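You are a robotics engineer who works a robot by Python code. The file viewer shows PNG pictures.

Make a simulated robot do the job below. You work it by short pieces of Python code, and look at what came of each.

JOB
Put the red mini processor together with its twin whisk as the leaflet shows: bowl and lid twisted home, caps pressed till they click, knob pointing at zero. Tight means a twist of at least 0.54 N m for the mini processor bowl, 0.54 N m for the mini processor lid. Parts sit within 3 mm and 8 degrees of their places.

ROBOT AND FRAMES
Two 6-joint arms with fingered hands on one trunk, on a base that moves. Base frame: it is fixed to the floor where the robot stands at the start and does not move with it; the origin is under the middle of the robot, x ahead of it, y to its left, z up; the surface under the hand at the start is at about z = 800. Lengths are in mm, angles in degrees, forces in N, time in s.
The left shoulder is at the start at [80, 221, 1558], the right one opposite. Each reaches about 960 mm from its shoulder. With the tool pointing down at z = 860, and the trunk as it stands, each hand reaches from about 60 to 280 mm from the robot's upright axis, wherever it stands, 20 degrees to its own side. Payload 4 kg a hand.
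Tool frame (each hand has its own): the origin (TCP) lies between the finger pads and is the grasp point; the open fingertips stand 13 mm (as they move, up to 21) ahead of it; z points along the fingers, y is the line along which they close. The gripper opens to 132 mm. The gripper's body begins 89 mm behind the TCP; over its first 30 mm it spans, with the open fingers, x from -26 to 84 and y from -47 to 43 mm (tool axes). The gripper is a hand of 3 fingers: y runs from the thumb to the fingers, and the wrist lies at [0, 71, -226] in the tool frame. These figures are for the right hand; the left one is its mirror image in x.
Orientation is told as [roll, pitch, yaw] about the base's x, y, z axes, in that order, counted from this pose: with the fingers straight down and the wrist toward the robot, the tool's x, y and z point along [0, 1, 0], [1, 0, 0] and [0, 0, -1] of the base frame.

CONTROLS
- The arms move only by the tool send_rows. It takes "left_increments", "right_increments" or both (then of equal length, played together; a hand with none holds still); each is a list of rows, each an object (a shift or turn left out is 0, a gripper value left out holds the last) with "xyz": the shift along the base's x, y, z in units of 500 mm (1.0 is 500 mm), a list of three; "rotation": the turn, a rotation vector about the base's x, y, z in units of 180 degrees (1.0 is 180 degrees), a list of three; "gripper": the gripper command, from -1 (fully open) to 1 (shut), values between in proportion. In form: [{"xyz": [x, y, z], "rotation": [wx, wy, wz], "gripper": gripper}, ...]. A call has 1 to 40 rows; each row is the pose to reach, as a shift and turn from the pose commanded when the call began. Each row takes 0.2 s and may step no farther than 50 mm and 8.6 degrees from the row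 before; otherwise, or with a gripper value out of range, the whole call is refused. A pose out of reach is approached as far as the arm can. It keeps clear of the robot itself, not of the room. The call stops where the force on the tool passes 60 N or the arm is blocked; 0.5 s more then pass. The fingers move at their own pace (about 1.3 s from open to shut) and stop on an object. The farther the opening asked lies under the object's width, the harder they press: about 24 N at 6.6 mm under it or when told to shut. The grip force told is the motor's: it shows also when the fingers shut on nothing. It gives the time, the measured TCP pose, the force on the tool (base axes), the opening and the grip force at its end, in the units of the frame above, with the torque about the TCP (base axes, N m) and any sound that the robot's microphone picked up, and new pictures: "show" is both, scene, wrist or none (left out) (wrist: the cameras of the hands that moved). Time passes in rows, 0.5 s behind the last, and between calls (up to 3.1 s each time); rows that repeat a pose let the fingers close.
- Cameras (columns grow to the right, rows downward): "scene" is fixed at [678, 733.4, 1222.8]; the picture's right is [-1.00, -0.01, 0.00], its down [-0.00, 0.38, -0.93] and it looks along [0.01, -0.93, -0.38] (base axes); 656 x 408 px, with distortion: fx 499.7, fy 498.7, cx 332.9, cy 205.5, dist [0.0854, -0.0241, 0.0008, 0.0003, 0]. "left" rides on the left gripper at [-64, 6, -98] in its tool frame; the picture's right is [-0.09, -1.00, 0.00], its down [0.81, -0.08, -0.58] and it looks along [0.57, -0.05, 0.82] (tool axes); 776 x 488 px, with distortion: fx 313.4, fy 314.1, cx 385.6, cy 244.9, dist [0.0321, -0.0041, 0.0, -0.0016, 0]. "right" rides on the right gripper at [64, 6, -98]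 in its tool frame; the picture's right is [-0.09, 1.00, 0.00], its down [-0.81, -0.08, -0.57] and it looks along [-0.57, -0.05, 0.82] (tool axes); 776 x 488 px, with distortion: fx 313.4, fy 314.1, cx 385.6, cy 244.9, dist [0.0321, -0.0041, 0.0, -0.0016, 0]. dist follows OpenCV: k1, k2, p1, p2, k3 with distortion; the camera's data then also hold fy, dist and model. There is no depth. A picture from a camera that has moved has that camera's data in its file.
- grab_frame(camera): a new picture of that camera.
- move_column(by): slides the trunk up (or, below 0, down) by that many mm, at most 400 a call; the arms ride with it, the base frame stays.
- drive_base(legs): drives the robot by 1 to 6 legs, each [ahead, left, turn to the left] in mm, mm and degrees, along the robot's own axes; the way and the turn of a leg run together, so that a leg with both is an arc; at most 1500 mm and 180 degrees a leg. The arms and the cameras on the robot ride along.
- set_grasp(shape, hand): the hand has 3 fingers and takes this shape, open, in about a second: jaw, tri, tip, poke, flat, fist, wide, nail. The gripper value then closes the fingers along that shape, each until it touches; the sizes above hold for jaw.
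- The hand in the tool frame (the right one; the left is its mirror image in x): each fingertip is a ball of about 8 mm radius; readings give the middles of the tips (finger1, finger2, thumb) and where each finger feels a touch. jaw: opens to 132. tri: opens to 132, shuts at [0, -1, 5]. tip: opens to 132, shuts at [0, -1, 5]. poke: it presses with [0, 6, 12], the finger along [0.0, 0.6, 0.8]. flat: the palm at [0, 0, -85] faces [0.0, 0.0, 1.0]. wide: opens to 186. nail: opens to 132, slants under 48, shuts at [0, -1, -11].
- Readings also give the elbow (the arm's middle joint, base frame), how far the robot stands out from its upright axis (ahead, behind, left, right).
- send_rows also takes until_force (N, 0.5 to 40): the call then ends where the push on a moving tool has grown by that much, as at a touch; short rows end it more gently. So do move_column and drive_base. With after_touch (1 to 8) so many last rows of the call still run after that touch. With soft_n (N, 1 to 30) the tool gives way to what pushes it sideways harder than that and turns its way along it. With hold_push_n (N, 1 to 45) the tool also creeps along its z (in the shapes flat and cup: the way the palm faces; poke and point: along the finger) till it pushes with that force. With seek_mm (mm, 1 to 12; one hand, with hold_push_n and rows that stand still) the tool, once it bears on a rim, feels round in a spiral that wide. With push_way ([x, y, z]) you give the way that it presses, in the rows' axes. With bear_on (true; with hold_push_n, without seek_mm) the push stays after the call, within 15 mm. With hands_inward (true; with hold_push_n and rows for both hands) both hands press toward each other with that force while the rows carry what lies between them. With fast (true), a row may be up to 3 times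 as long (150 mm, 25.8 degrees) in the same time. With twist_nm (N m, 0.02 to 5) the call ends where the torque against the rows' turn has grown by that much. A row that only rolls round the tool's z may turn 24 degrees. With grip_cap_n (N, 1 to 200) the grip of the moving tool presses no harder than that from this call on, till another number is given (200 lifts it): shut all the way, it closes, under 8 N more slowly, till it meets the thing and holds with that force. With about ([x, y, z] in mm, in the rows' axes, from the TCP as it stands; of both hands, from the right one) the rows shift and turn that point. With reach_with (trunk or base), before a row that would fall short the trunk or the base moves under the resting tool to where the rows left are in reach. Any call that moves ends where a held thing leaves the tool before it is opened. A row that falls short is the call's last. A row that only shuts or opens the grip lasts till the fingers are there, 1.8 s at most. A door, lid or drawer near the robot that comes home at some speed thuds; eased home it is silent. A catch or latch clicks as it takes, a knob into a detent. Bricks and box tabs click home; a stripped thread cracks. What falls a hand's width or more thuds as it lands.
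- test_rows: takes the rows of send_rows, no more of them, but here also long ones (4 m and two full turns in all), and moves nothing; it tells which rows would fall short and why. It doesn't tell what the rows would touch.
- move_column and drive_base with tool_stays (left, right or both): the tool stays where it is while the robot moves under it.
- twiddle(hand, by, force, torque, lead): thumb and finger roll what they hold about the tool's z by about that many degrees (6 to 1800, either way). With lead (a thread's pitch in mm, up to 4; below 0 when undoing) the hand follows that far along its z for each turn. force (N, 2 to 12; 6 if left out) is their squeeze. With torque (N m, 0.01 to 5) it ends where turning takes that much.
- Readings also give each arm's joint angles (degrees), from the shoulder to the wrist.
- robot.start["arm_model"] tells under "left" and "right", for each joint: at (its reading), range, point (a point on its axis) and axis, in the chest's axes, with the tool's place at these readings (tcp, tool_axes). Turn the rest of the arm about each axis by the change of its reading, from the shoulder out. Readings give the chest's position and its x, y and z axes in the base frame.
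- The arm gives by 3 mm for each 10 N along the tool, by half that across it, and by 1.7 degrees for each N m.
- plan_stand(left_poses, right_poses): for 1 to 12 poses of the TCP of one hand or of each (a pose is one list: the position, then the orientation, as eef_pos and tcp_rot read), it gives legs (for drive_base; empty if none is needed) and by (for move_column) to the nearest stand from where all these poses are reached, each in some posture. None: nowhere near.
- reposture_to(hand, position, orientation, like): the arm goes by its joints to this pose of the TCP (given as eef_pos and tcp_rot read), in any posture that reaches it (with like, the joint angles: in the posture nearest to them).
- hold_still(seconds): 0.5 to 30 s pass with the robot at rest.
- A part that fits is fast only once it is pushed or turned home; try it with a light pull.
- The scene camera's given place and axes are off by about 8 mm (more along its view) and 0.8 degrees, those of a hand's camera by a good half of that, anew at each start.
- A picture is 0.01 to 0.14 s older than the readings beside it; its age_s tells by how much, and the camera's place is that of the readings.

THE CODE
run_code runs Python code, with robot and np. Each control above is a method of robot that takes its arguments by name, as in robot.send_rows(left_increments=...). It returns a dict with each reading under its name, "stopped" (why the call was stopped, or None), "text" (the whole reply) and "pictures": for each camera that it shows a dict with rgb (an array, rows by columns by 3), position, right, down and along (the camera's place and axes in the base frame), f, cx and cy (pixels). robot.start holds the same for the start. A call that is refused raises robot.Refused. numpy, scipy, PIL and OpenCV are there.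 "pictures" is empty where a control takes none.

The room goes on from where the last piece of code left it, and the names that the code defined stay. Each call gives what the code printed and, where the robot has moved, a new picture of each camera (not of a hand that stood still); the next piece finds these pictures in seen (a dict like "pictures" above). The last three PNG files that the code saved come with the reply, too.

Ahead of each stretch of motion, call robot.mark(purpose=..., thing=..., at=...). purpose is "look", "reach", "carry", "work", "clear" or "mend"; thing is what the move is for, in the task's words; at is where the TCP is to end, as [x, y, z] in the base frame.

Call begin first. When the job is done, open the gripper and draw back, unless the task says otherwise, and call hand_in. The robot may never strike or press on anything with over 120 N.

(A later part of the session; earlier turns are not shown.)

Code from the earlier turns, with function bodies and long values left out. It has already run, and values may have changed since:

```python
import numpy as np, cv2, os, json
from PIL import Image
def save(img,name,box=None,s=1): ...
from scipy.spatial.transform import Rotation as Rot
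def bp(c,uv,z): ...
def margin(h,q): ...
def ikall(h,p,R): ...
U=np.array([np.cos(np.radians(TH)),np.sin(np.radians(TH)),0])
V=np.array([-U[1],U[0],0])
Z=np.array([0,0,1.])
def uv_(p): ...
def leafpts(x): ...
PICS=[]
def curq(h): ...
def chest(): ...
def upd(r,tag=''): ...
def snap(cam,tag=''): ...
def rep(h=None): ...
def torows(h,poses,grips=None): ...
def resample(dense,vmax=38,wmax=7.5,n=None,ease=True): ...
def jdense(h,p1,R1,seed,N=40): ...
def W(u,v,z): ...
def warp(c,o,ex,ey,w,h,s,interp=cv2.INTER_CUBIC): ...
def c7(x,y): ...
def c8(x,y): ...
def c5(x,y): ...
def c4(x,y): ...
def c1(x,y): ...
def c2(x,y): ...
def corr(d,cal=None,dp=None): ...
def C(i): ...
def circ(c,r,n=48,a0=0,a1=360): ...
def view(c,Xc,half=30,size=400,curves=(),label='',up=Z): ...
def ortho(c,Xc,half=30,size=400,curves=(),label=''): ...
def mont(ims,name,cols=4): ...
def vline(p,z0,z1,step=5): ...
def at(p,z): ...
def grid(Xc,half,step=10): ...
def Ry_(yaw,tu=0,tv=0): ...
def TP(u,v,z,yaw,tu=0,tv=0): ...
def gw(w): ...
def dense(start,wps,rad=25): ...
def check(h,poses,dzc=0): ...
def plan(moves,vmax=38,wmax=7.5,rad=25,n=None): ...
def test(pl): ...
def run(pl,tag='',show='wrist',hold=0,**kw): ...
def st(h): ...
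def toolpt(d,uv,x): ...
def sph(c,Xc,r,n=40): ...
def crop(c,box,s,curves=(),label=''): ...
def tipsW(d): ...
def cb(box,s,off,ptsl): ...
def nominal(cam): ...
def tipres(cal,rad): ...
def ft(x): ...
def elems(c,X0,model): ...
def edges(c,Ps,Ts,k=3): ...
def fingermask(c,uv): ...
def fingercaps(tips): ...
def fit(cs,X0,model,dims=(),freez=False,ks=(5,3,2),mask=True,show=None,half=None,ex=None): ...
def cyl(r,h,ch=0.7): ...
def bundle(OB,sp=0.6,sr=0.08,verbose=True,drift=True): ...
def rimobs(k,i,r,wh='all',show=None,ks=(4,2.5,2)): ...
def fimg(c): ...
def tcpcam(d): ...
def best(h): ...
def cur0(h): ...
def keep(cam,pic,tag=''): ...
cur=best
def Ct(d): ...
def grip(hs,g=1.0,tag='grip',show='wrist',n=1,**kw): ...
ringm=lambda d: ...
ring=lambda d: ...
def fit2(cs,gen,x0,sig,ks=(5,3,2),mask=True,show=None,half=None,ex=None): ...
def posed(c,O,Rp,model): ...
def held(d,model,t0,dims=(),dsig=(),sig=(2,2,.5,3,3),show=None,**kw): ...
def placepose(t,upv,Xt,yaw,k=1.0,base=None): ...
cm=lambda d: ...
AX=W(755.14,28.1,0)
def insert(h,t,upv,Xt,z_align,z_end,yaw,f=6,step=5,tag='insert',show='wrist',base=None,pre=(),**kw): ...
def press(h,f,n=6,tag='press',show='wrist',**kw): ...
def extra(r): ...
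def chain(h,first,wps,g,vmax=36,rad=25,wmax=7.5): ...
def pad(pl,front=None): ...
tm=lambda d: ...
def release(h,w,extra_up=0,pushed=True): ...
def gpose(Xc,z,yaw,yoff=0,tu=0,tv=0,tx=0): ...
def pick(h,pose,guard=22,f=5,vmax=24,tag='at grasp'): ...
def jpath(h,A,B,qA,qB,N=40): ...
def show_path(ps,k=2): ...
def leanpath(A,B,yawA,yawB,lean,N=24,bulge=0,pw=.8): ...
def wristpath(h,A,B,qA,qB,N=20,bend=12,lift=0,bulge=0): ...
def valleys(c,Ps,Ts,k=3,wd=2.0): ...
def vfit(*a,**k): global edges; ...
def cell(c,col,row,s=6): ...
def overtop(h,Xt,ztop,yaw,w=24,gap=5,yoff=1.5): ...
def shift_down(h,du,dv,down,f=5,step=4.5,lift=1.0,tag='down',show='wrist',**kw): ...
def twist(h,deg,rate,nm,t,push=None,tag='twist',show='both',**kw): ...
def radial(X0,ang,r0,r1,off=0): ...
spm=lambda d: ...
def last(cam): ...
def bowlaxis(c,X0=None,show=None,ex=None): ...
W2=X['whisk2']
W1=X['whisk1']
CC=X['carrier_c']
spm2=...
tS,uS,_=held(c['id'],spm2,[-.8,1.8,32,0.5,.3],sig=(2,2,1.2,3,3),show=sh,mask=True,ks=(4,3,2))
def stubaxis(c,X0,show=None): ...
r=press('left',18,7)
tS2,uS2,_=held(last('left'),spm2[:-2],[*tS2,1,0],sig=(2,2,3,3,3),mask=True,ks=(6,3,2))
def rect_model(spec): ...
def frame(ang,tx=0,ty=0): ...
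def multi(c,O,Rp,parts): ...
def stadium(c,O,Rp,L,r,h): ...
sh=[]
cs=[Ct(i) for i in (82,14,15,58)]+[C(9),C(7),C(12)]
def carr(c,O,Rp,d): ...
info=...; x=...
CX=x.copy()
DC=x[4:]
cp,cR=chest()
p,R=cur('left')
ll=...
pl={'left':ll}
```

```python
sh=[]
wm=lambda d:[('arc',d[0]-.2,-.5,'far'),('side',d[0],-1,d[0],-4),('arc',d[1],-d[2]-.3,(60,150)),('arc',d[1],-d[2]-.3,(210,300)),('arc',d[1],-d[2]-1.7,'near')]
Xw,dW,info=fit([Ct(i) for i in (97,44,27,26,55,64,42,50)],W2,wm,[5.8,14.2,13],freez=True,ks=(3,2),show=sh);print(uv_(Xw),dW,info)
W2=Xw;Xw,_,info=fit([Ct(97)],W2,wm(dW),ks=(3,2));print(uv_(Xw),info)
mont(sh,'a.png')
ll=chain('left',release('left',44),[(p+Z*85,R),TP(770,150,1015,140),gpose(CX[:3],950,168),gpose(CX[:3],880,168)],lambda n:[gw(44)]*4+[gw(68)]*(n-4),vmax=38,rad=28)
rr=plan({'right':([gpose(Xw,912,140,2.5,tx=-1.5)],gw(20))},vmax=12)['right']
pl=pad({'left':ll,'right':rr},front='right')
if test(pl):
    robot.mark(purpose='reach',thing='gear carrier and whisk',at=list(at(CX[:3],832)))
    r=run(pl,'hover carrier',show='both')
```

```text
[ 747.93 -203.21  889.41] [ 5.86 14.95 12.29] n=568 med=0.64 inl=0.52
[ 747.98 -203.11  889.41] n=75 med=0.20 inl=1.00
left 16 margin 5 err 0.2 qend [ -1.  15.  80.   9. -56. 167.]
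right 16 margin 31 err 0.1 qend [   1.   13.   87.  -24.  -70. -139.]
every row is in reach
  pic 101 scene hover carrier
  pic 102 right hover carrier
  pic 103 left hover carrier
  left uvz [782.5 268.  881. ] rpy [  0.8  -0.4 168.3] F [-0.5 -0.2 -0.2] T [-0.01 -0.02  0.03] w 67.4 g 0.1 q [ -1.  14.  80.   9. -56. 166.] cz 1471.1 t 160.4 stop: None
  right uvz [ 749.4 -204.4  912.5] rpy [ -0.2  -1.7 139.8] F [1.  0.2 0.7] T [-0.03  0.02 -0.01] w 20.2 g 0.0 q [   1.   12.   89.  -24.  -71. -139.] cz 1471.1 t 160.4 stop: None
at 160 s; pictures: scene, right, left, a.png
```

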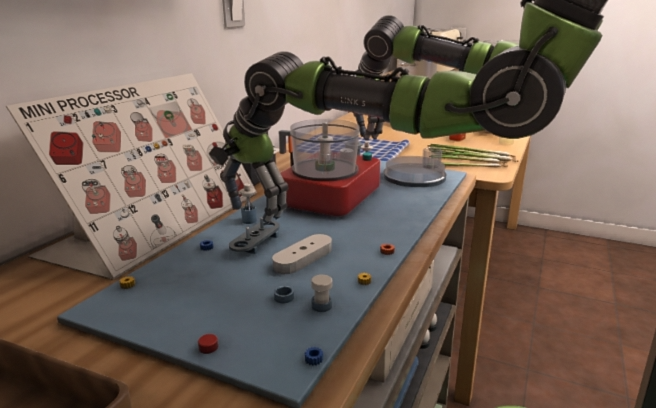

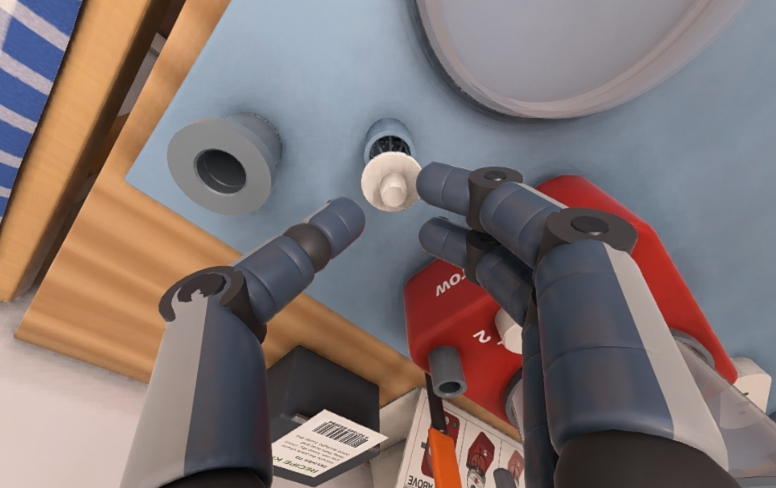

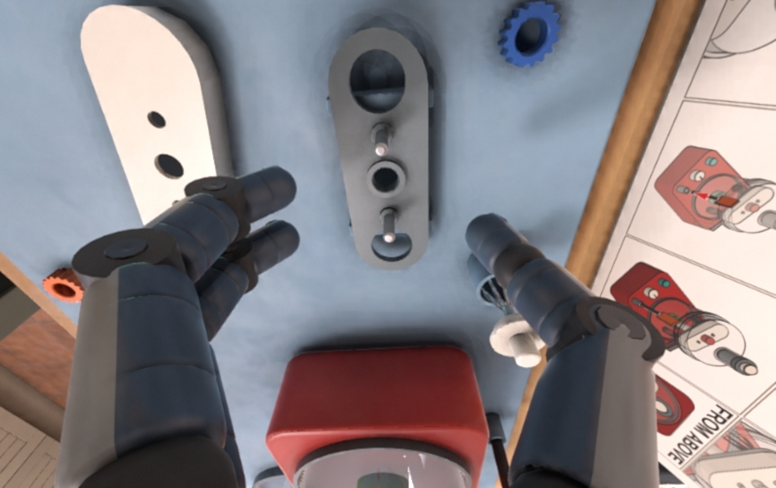

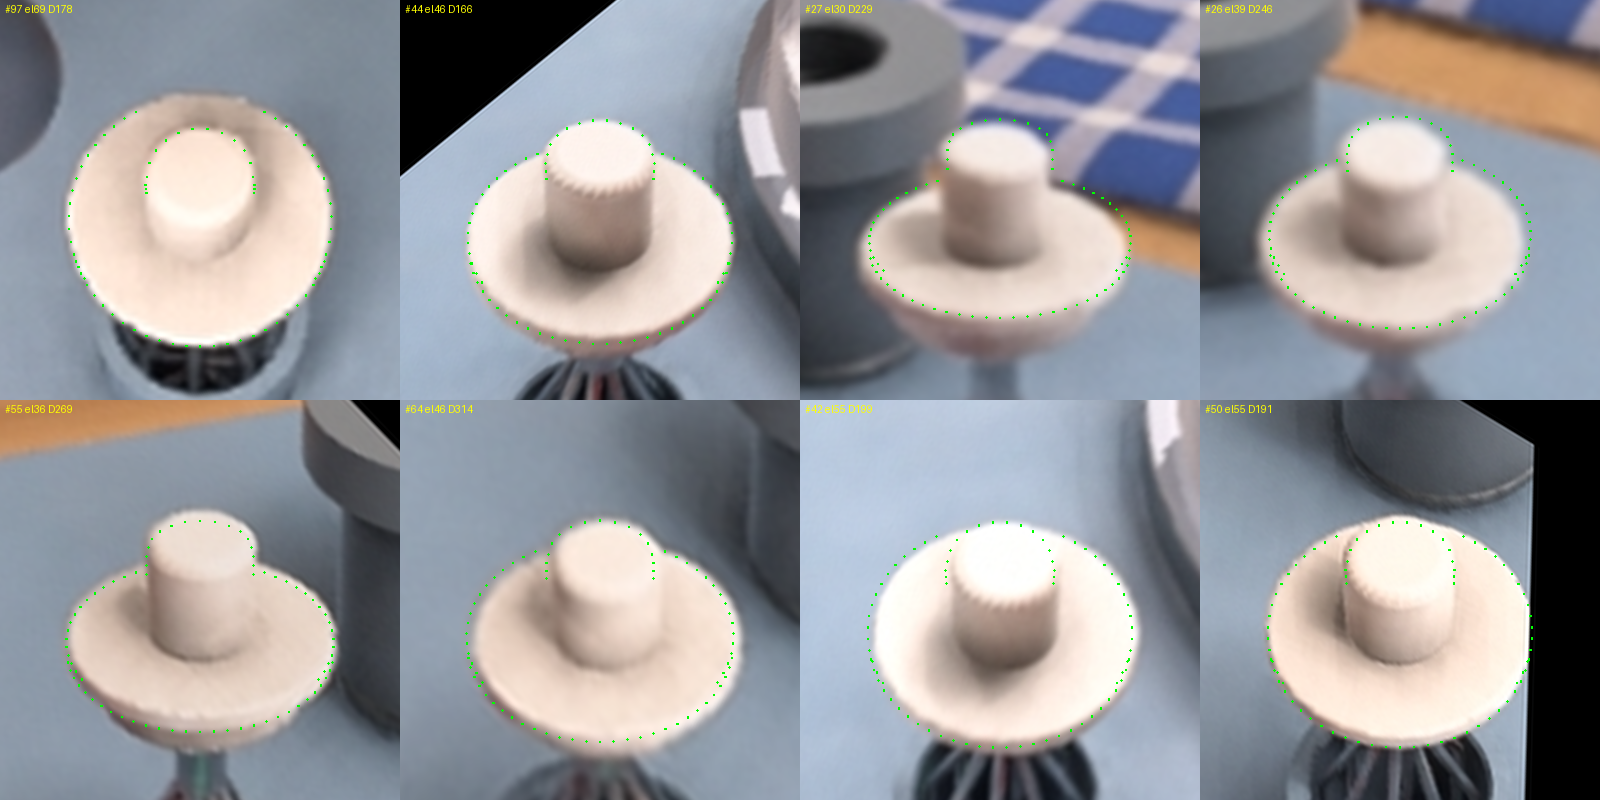

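```python
def carfit(c,X0,ang,show=None,ks=(4,2.5,1.5),sig=(4,4,.3,5),**kw):
    x,info=fit2([c] if isinstance(c,dict) else c,lambda c,x:carr(c,x[:3],frame(x[3]),DC),np.r_[X0,ang],sig,show=show,ks=ks,**kw);print('carrier',uv_(x[:3]),x[3].round(1),info);return x[:3],x[3]
sh=[];XC,aC=carfit(Ct(103),CX[:3],CX[3],sh)
r=pick('left',gpose(XC,831.3,168.3,0,tx=-1.5))
XC2,aC2=carfit(Ct(last('left')),XC,aC,sh);mont(sh,'a.png')
if r['stopped'] is None and np.linalg.norm(XC2-XC)<2.5:
    r=grip('left',n=2,grip_cap_n=14);print(r.get('left_touch'))
```

```text
carrier [783.03 267.74 829.67] 88.6 n=161 med=0.21 inl=0.88
  left uvz [782.1 266.7 851.5] rpy [ -0.4  -1.4 168.3] F [-0.2  0.8  0.1] T [-0.02  0.04  0.04] w 67.4 g 0.0 q [ -1.  15.  74.   8. -52. 166.] cz 1471.1 t 161.7 stop: None
  pic 104 left at grasp
  left uvz [782.6 269.  831.8] rpy [ -0.2  -1.8 168.3] F [-0.3  0.1 -0.6] T [-0.02 -0.01  0.04] w 67.4 g 0.0 q [ -1.  16.  70.   9. -49. 166.] cz 1471.1 t 163.6 stop: None
   touch None
carrier [782.17 268.27 829.84] 88.6 n=158 med=0.26 inl=0.87
  pic 105 left grip
  >> left_mean force: [-0.08, 0.15, 0.13] | right_mean force: [-0.06, 0.05, -0.05]
  left uvz [782.5 269.  831.6] rpy [ -0.1  -1.9 168.3] F [ 0.1 -0.7  0.7] T [-0.    0.01  0.02] w 42.0 g 14.6 q [ -1.  16.  70.   9. -49. 166.] cz 1471.1 t 165.5 stop: None
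   tips [[-12.1, 30.2, 4.9], [12.3, 26.0, 4.5], [0.1, -27.9, 2.8]]
[[-12.7, 24.0, 5.1], [10.1, 21.5, 5.5], [1.2, -21.9, 2.9]]
at 166 s; pictures: scene, left, a.png
```

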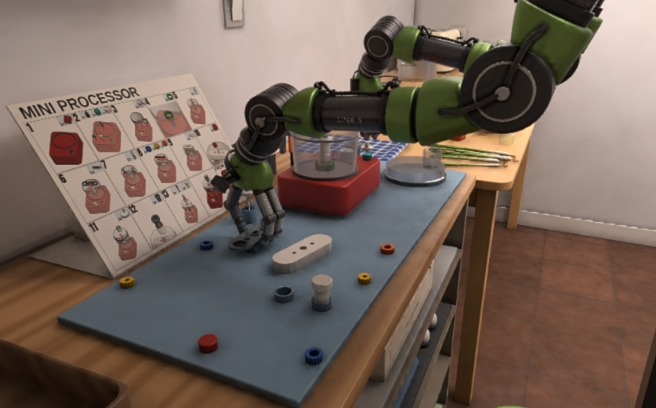

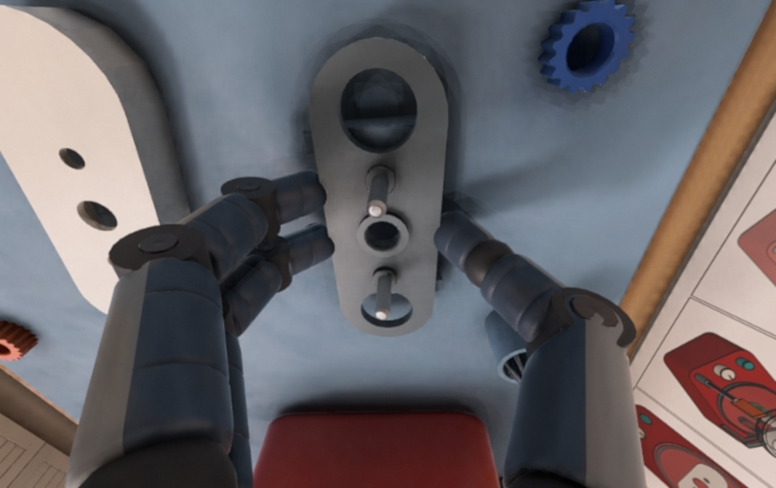

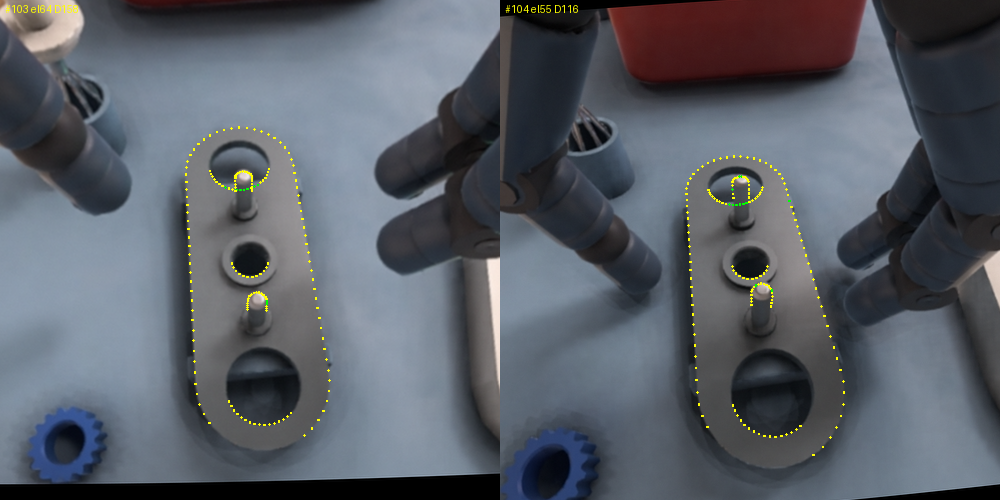

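```python
p,R=cur('left')
g=gpose(AX+V*42,1022,79.1,0,tx=-1.5)
pl=plan({'left':([(p+Z*55,R),TP(770,235,985,135),TP(760,150,1025,100),g],None)},vmax=36,rad=30)
show_path(pl['left'][0])
if test(pl):
    robot.mark(purpose='carry',thing='gear carrier',at=list(at(AX,962)))
    r=run(pl,'carrier hover',show='both');print(r['left_fingertips'],r.get('left_touch'))
```

```text
[782. 269. 848.] tilt 2 ydir 168
    [779. 261. 910.] tilt 1 ydir 160
    [774. 247. 951.] tilt 1 ydir 147
    [770. 228. 984.] tilt 0 ydir 133
    [ 766.  197. 1003.] tilt 0 ydir 119
    [ 762.  163. 1018.] tilt 0 ydir 106
    [ 758.  119. 1024.] tilt 1 ydir 92
    [ 756.   78. 1022.] tilt 1 ydir 81
left 16 margin 6 err 0.1 qend [ -16.   30.   81.   39. -103.  107.]
every row is in reach
  pic 106 scene carrier hover
  pic 107 left carrier hover
  left uvz [ 755.8   67.9 1020.5] rpy [ 0.6 -1.1 79.2] F [-0.4 -0.4 -0.2] T [0.   0.02 0.02] w 41.5 g 13.5 q [ -16.   30.   81.   40. -103.  108.] cz 1469.6 t 169.3 stop: None
[[-11.9, 28.3, 5.5], [12.3, 26.0, 4.5], [-0.7, -29.4, 2.8]] [[-11.9, 23.4, 4.7], [11.1, 21.0, 4.8], [1.1, -21.7, 2.9]]
at 169 s; pictures: scene, left
```

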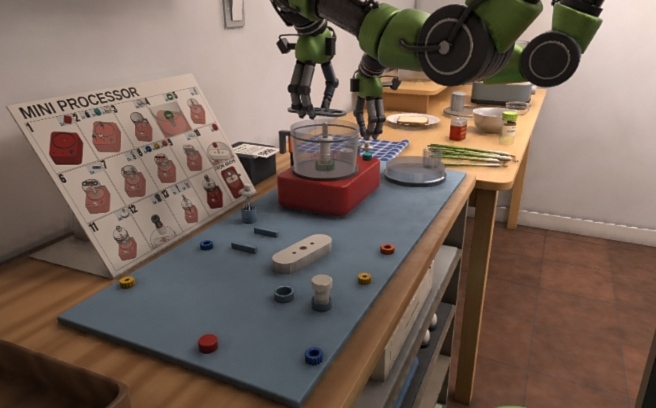

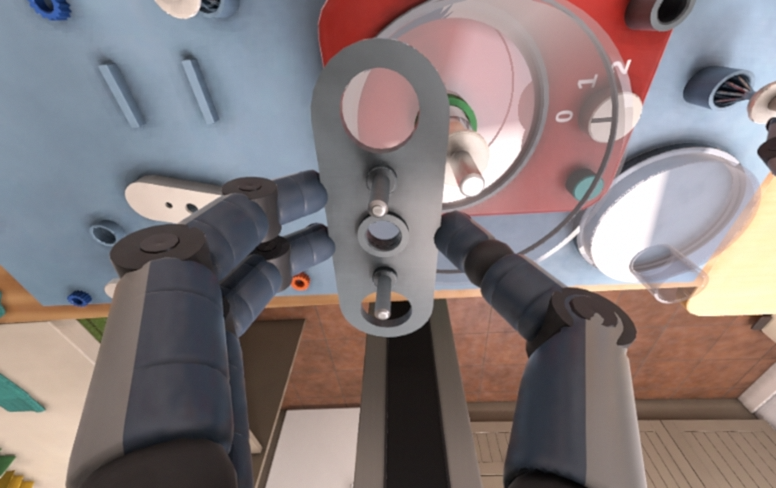

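```python
sh=[];c=Ct(107);p,R=cur('left')
def carheld(c,O,ang,show=None):
    x,info=fit2([c],lambda c,x:carr(c,x[:3],frame(*x[3:6]),DC),np.r_[O,ang,0,0],[3,3,1.5,4,4,4],show=show,ks=(5,3,2,1.5));print('carrier held',uv_(x[:3]),x[3:].round(1),info);return x[:3],frame(*x[3:6])
O,Rp=carheld(c,p+R@np.array([0.5,0.5,2.0]),-0.6,sh);tC=R.T@(O-p);RC=R.T@Rp;print(tC)
def shafttop(c,uv=None,X0=None,z=986,show=None):
    X0=bp(c,uv,z) if X0 is None else at(X0,z)
    Xq,d,info=fit([c],X0,[('arc',5.7,-.6,(80,280)),('side',5.85,-1.5,5.85,-12)],ks=(3,2,1.5),show=show,half=16);print('shaft top',uv_(Xq),info);return Xq
XS=shafttop(c,(472,185),show=sh)
Xq,d,info=fit([c],at(XS,954),[('arc',16,-.5,(10,140))],ks=(3,2),show=sh,half=25);print('flange',uv_(Xq),info)
sh.append(view(C(106),O,80,500,[vline(O,O[2]-20,O[2],5)]))
mont(sh,'a.png',2)
```

```text
carrier held [ 755.02   67.9  1019.45] [-3.9 -1.5  0.7] n=152 med=0.26 inl=0.80
[ 0.77 -0.14  1.05]
shaft top [755.73  26.83 986.  ] n=22 med=0.16 inl=0.86
flange [755.06  24.13 954.  ] n=9 med=0.39 inl=0.67
at 169 s; pictures: a.png
```

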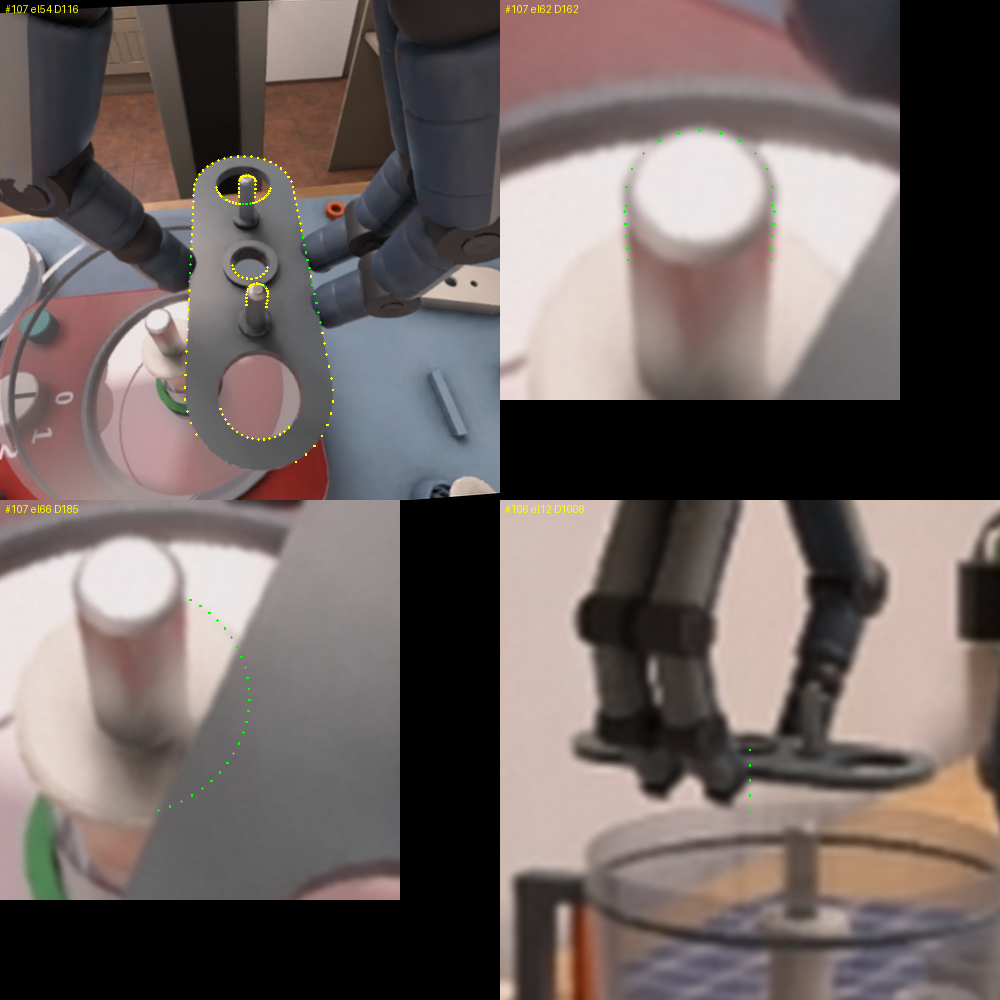

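```python
def insert2(h,t,Rin,Xt,Rt,z_align,z_end,f=4,step=4.5,tag='insert',show='wrist',pre=(),vmax=5,**kw):
    R=Rt@Rin.T;a=(at(Xt,z_align)-R@t,R);b=a[0]+Z*(z_end-z_align)
    ps=resample(dense(cur(h),list(pre)+[a],10),vmax,3,ease=False);n=int(np.ceil((z_align-z_end)/step));ps+=[(a[0]+(b-a[0])*(i+1)/n,R) for i in range(n)]
    r=run({h:(ps,[None]*len(ps))},tag,show=show,until_force=f,**kw);p,R=cur(h);print('  part at',uv_(p+R@t));return r
Rh=frame(-0.6)@RC.T
r=run(plan({'left':([(at(XS,1003)-Rh@tC,Rh),(at(XS,994)-Rh@tC,Rh)],None)},vmax=14,rad=14),'over shaft')
c=Ct(last('left'));p,R=cur('left');sh=[]
O,Rp=carheld(c,p+R@tC,-0.6,sh);tC=R.T@(O-p);RC=R.T@Rp
mont(sh+[crop(c,(355,205,415,265),10,[circ(at(O,986),4.7),circ(O+Z*2,6.6),circ(O-Z*4.5,6.6)])],'a.png')
```

```text
pic 108 left over shaft
  left uvz [755.4  27.2 996.5] rpy [-0.3 -2.7 82. ] F [-0.6 -0.4 -0.8] T [-0.01 -0.03  0.01] w 41.5 g 13.7 q [-21.  30.  77.  36. -95. 110.] cz 1469.6 t 171.0 stop: None
carrier held [754.59  27.23 995.32] [-1.1 -0.  -0.4] n=147 med=0.26 inl=0.85
at 171 s; pictures: scene, left, a.png
```

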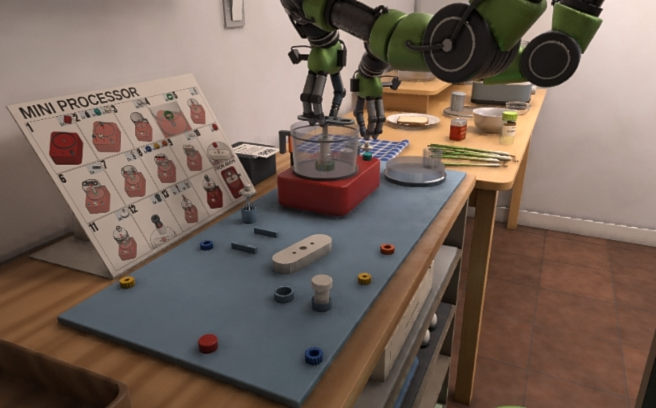

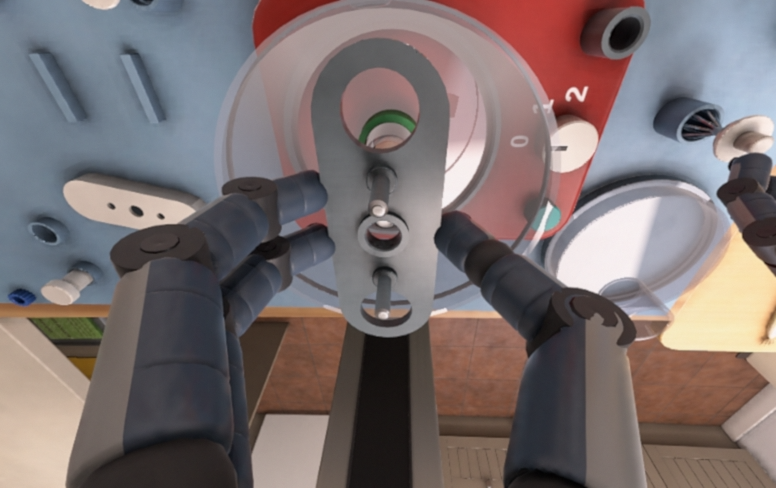

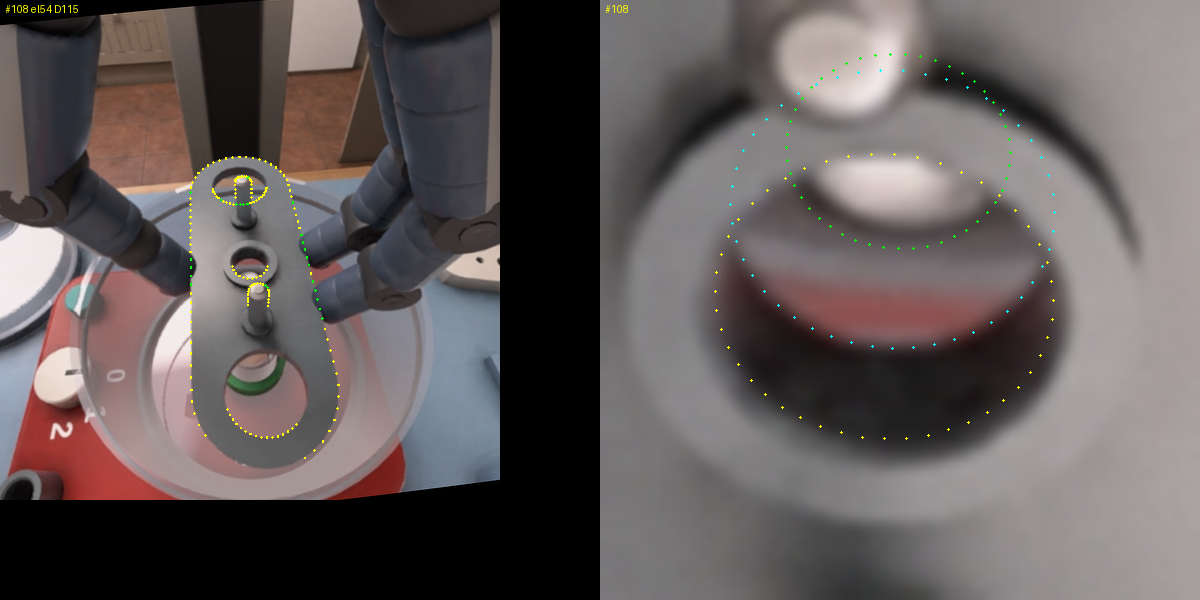

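```python
r=shift_down('left',1.0,-0.2,42,f=3.5,lift=0,step=4.5);p,R=cur('left');print(uv_(p+R@tC));print(r['left_fingertips'],r.get('left_touch'))
sh=[];O,Rp=carheld(Ct(last('left')),p+R@tC,-0.6,sh)
```

```text
pic 109 left down
  left uvz [757.   26.3 960.5] rpy [-0.2 -2.6 82.1] F [-0.2  1.2  1.6] T [-0.01 -0.    0.02] w 41.5 g 14.3 q [-21.  30.  72.  36. -91. 107.] cz 1469.5 t 174.2 stop: stopped in row 12 (left hand): the force on the tool changed by as much as was asked; the commanded pose now lies on the row's line, as far along as the tool got
[756.28  26.31 959.32]
[[-11.9, 28.3, 5.5], [12.4, 26.1, 4.1], [-0.7, -29.4, 2.8]] [[-11.2, 22.9, 4.4], [9.9, 19.9, 4.3], [0.8, -23.0, 4.0]]
carrier held [756.16  25.69 959.55] [-1.1  0.5  0.3] n=147 med=0.24 inl=0.84
at 174 s; pictures: scene, left
```

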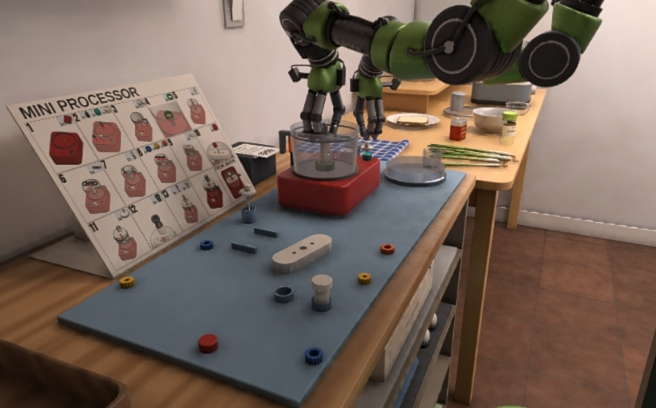

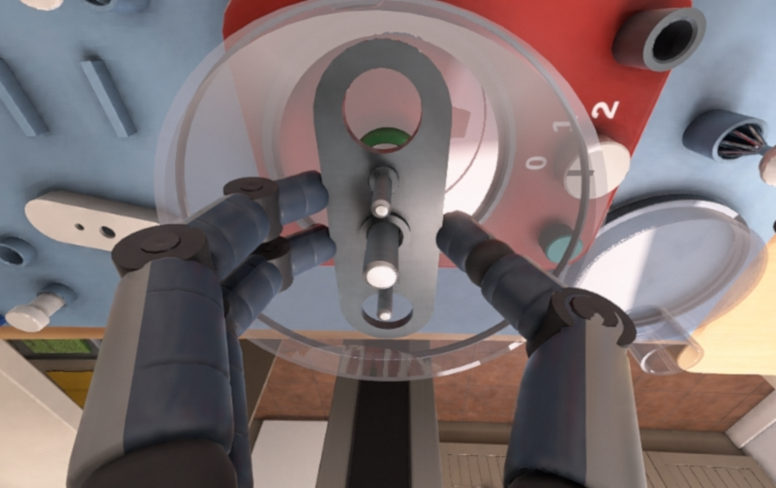

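```python
robot.mark(purpose='work',thing='gear carrier',at=list(at(AX,959)))
r=press('left',12,5);p,R=cur('left');print(r['left_fingertips'],r.get('left_touch'))
sh=[];O,Rp=carheld(Ct(last('left')),p+R@tC,-0.6,sh)
s=snap('scene');mont(sh+[view(C(s['id']),at(AX,950),80,500,[vline(AX,944,964,5)])],'a.png')
```

```text
pic 110 left press
  >> left_mean force: [-0.02, 0.03, 4.86] | right_mean force: [0.15, 0.02, -0.17]
  left uvz [756.1  26.2 954.4] rpy [-0.4 -2.7 82.1] F [-1.  -0.5  4.8] T [ 0.03  0.03 -0.01] w 30.2 g 14.1 q [-21.  30.  70.  36. -90. 106.] cz 1469.7 t 175.8 stop: None
[[-12.2, 19.5, 4.2], [12.7, 19.7, 4.1], [-0.7, -20.4, 2.0]] [[-8.3, 15.2, 3.4], [9.1, 15.3, 2.6], [-0.2, -14.4, 2.1]]
carrier held [754.27  27.15 953.29] [-0.6  5.4 -1.8] n=51 med=0.38 inl=0.71
  pic 111 scene
at 176 s; pictures: scene, left, a.png
```

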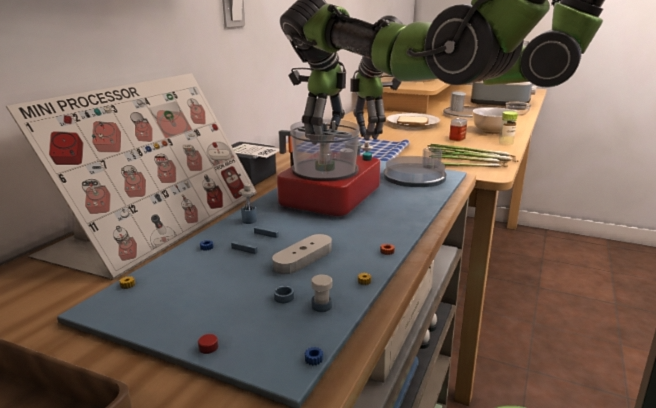

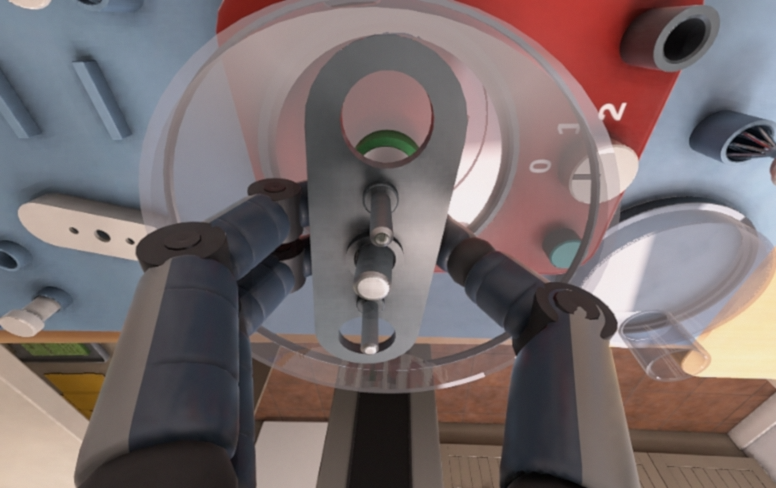

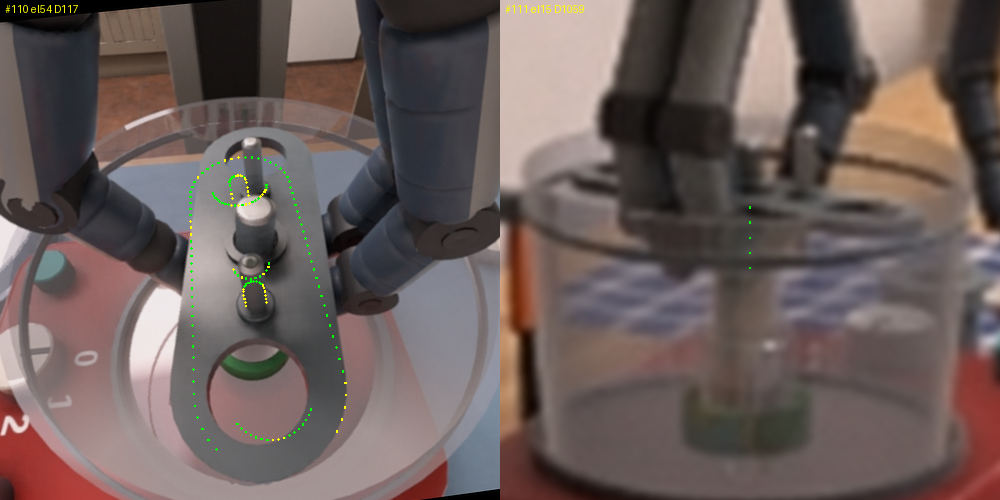

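```python
sh=[];c=Ct(110)
x,info=fit2([c],lambda c,x:carr(c,x[:3],frame(*x[3:6]),DC),np.r_[W(755.5,27,966),-8,0,0],[3,3,5,6,4,4],show=sh,ks=(9,6,3,2,1.5));print(uv_(x[:3]),x[3:].round(1),info)
XS=shafttop(c,(372,285),show=sh)
mont(sh,'a.png')
```

```text
[756.72  28.37 969.86] [-7.8  4.1 -0.3] n=142 med=0.25 inl=0.85
shaft top [756.19  28.05 986.  ] n=19 med=0.36 inl=0.84
at 176 s; pictures: a.png
```

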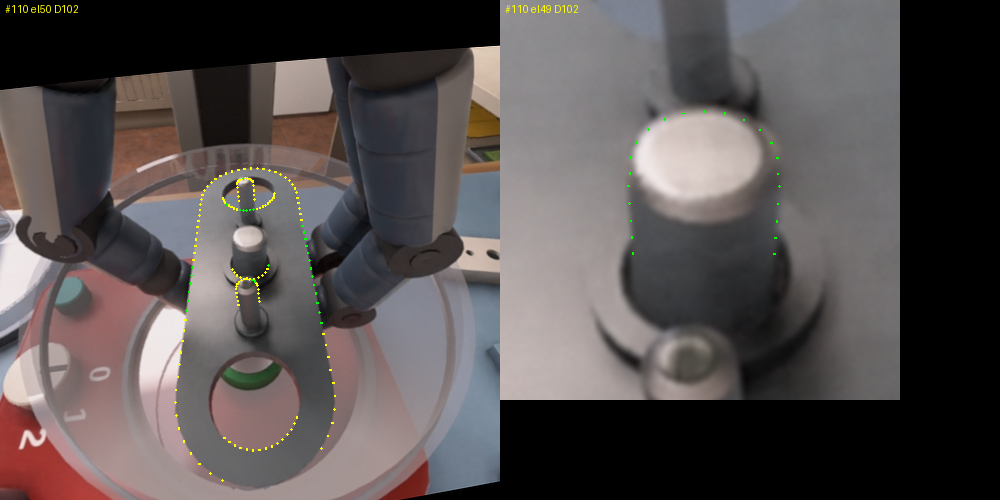

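```python
robot.mark(purpose='mend',thing='gear carrier',at=list(at(AX,957)))
p,R=cur('left');ab=at(XS,p[2])-p
rows=[{'rotation':[0,0,a/180],'xyz':[0,0,z/500]} for a,z in [(2.5,.7),(5.5,1.5),(7.2,2)]]
rows+=[{'rotation':[0,0,7.2/180],'xyz':[0,0,z/500],'gripper':gw(w)} for w,z in [(34,2.5),(39,3),(44,3.5),(50,4),(55,4.5)]]
r=upd(robot.send_rows(left_increments=rows,about=[float(a) for a in ab],show='both'),'carrier let go');extra(r);st('left');print(r.get('left_touch'))
c=Ct(last('left'));sh=[]
x,info=fit2([c],lambda c,x:carr(c,x[:3],frame(*x[3:6]),DC),np.r_[W(756,27.5,959.4),-1,0,0],[3,3,5,6,4,4],show=sh,ks=(7,5,3,2,1.5));print(uv_(x[:3]),x[3:].round(1),info)
mont(sh+[view(C(last('scene')),at(AX,950),80,500,[vline(AX,944,964,5)])],'a.png')
```

```text
pic 112 scene carrier let go
  pic 113 left carrier let go
  left uvz [757.1  27.4 956.9] rpy [-0.1 -2.7 89.5] F [-0.6 -0.5  0.1] T [ 0.    0.01 -0.05] w 54.2 g 0.0 q [-21.  28.  73.  35. -87. 113.] cz 1470.8 t 178.8 stop: None
None
[756.9   27.77 959.03] [-1.1  0.   0.2] n=161 med=0.26 inl=0.84
at 179 s; pictures: scene, left, a.png
```

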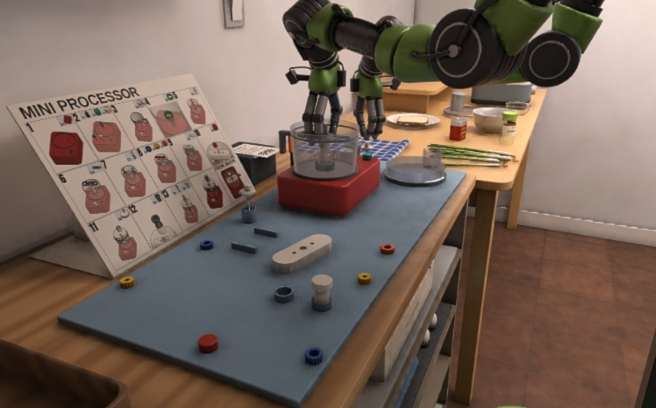

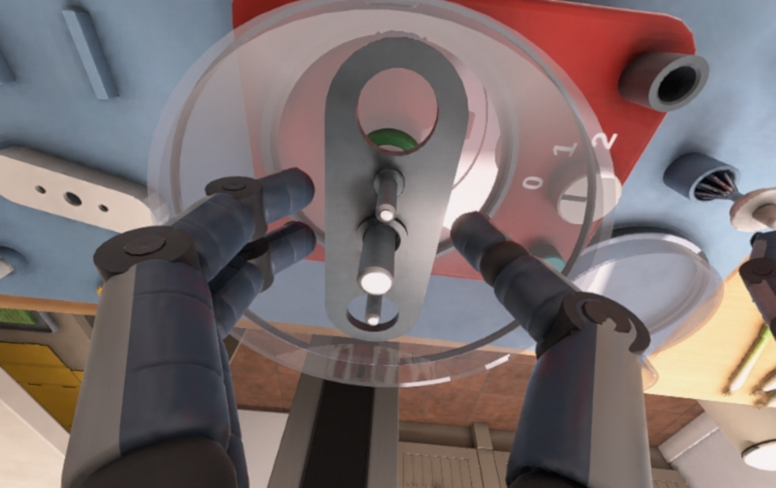

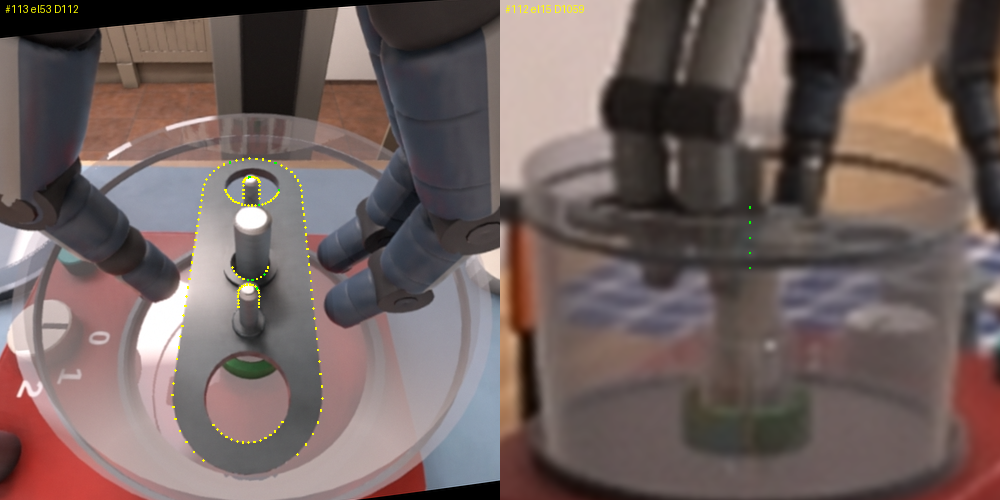

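```python
cp,cR=chest()
for cz in (0,70,100):
    print(cz,[[round(margin('right',q)) for q in ikall('right',cR.T@(W(711,28,z)-cp-Z*cz),cR.T@Ry_(y))] for z,y in ((976,98),(1030,98),(1050,110),(1080,125))],[round(margin('left',q)) for q in ikall('left',cR.T@(at(W1,892)-cp-Z*cz),cR.T@Ry_(140))])
a=snap('right','whisk');sh=[]
Xw,_,info=fit([Ct(a)],W2,wm(dW),ks=(3,2),show=sh);print(uv_(Xw),info)
robot.mark(purpose='reach',thing='whisk',at=list(at(Xw,892)))
r=pick('right',gpose(Xw,891.8,140,3.0,tx=-1.5),f=3)
c=Ct(last('right'));Xw2,_,info=fit([c],Xw,wm(dW),ks=(3,2),show=sh);print(uv_(Xw2),info,c['hR'].T@(Xw2-c['hp']));iW=c['id']
mont(sh,'a.png')
```

```text
0 [[0], [], [], [3]] [35]
70 [[8], [2], [6], [11]] [28]
100 [[13], [5], [9], [14]] [9]
  pic 114 right whisk
[ 748.23 -202.09  889.41] n=60 med=0.23 inl=0.87
  pic 115 right at grasp
  right uvz [ 750.1 -204.8  892. ] rpy [ -0.1  -1.6 139.9] F [-0.3 -0.   0. ] T [0.   0.   0.01] w 20.2 g 0.1 q [   1.   12.   86.  -25.  -68. -138.] cz 1470.8 t 180.3 stop: None
   touch None
[ 747.94 -203.13  889.41] n=55 med=0.41 inl=0.73 [0.11 2.64 2.72]
at 180 s; pictures: scene, right, a.png
```

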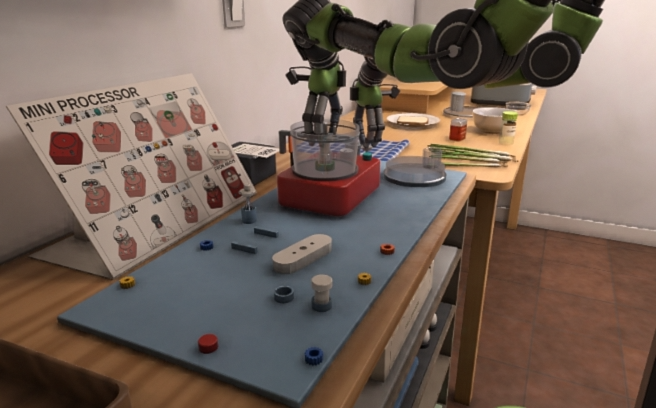

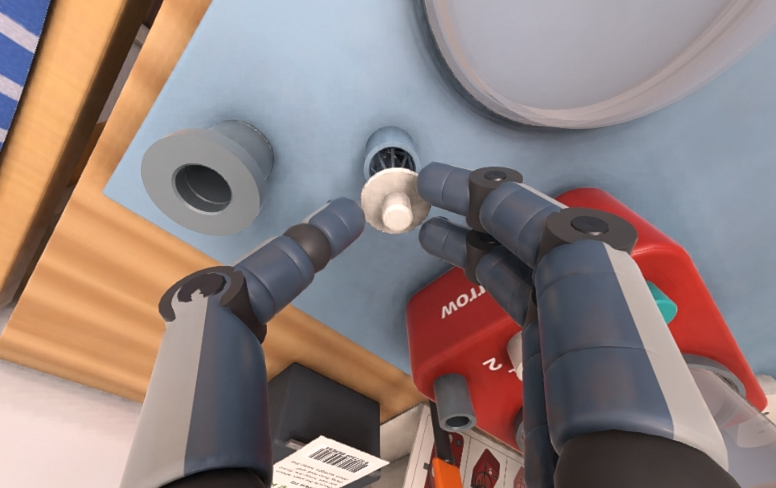

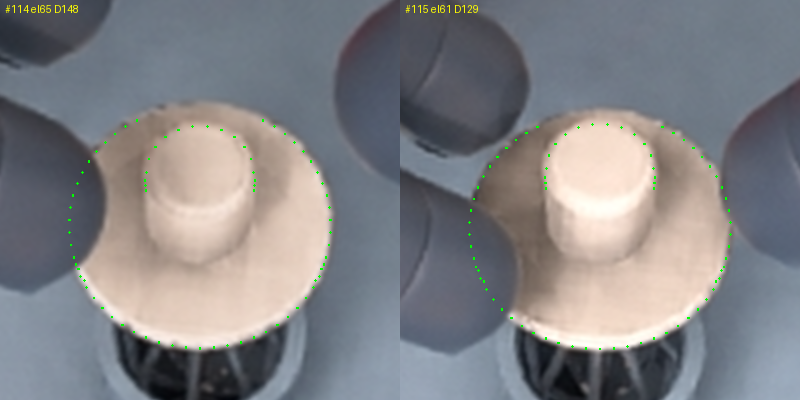

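```python
r=grip('right',n=3,grip_cap_n=6);print(r.get('right_touch'))
mont([crop(Ct(i),(335,115,455,255),6) for i in (iW,last('right'))],'a.png')
```

```text
pic 116 right grip
  >> left_mean force: [-0.08, 0.24, 0.06] | right_mean force: [-0.02, -0.19, 0.54]
  right uvz [ 750.  -204.8  892. ] rpy [ -0.1  -1.6 139.9] F [-0.1 -0.3  1.1] T [0.01 0.02 0.  ] w 1.6 g 4.4 q [   1.   12.   86.  -25.  -68. -138.] cz 1470.8 t 182.1 stop: None
   tips [[12.3, 4.1, 2.9], [-11.6, 11.1, 5.0], [-0.2, -8.5, 3.4]]
[[4.5, 4.8, 3.7], [-6.0, 8.4, 4.7], [0.2, -3.2, 7.3]]
at 182 s; pictures: scene, right, a.png
```

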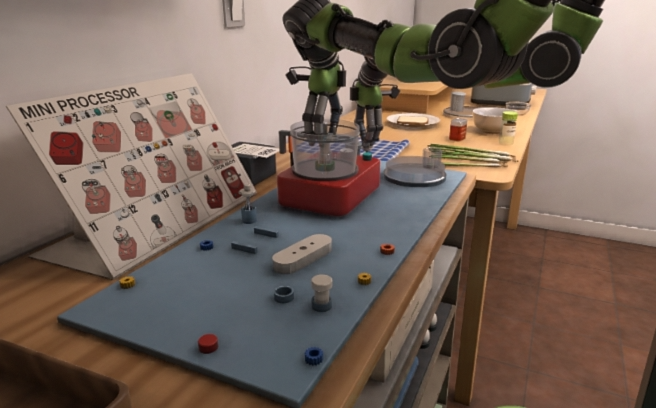

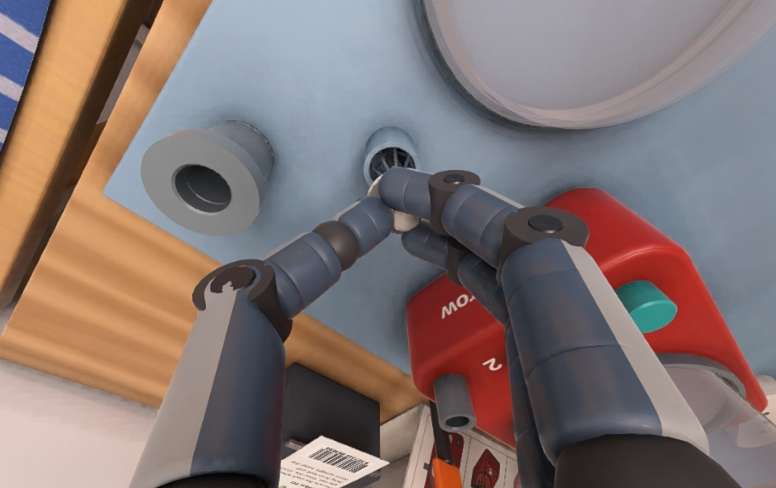

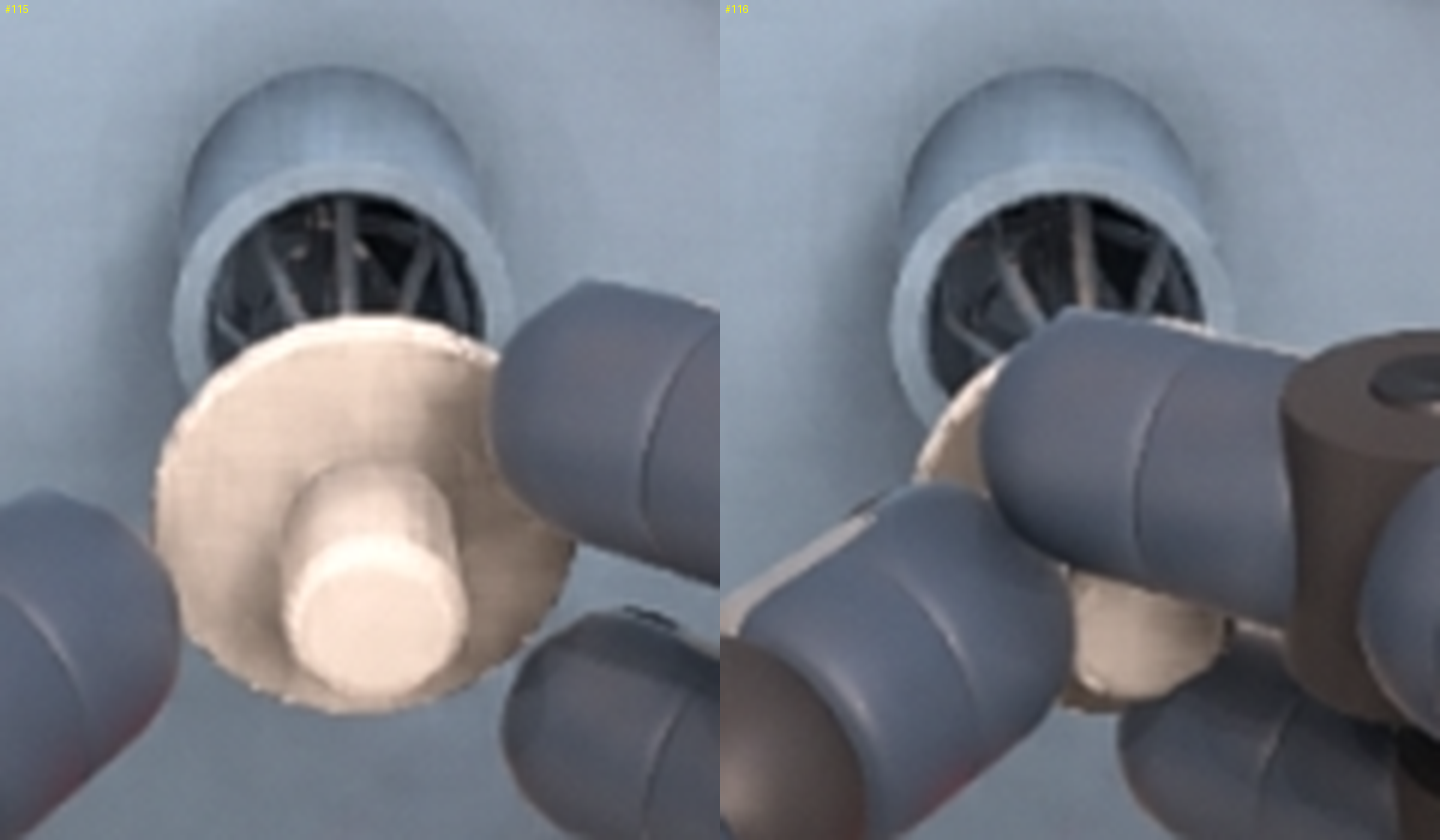

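```python
st('left');st('right')
print([(d['id'],d['cam'],d.get('tag')) for d in PICS[-14:]])
ims=[Image.fromarray(PICS[i]['rgb']) for i in (115,116)]
mont(ims,'a.png',2)
c=snap('scene');save(c['rgb'],'b.png',s=2)
c=snap('left');save(c['rgb'],'c.png',s=1.5)
```

```text
left uvz [756.   28.4 956.7] rpy [-0.1 -2.7 89.5] F [ 0.5  0.  -0.1] T [-0.   -0.04  0.02] w 54.4 g 0.0 q [-21.  28.  73.  35. -87. 113.] cz 1470.8 t 182.1 stop: None
  right uvz [ 750.  -204.8  892. ] rpy [ -0.1  -1.6 139.9] F [-0.1 -0.3  1.1] T [0.01 0.02 0.  ] w 1.6 g 4.4 q [   1.   12.   86.  -25.  -68. -138.] cz 1470.8 t 182.1 stop: None
[(103, 'left', 'hover carrier'), (104, 'left', 'at grasp'), (105, 'left', 'grip'), (106, 'scene', 'carrier hover'), (107, 'left', 'carrier hover'), (108, 'left', 'over shaft'), (109, 'left', 'down'), (110, 'left', 'press'), (111, 'scene', ''), (112, 'scene', 'carrier let go'), (113, 'left', 'carrier let go'), (114, 'right', 'whisk'), (115, 'right', 'at grasp'), (116, 'right', 'grip')]
  pic 117 scene 
  pic 118 left
at 182 s; pictures: a.png, b.png, c.png
```

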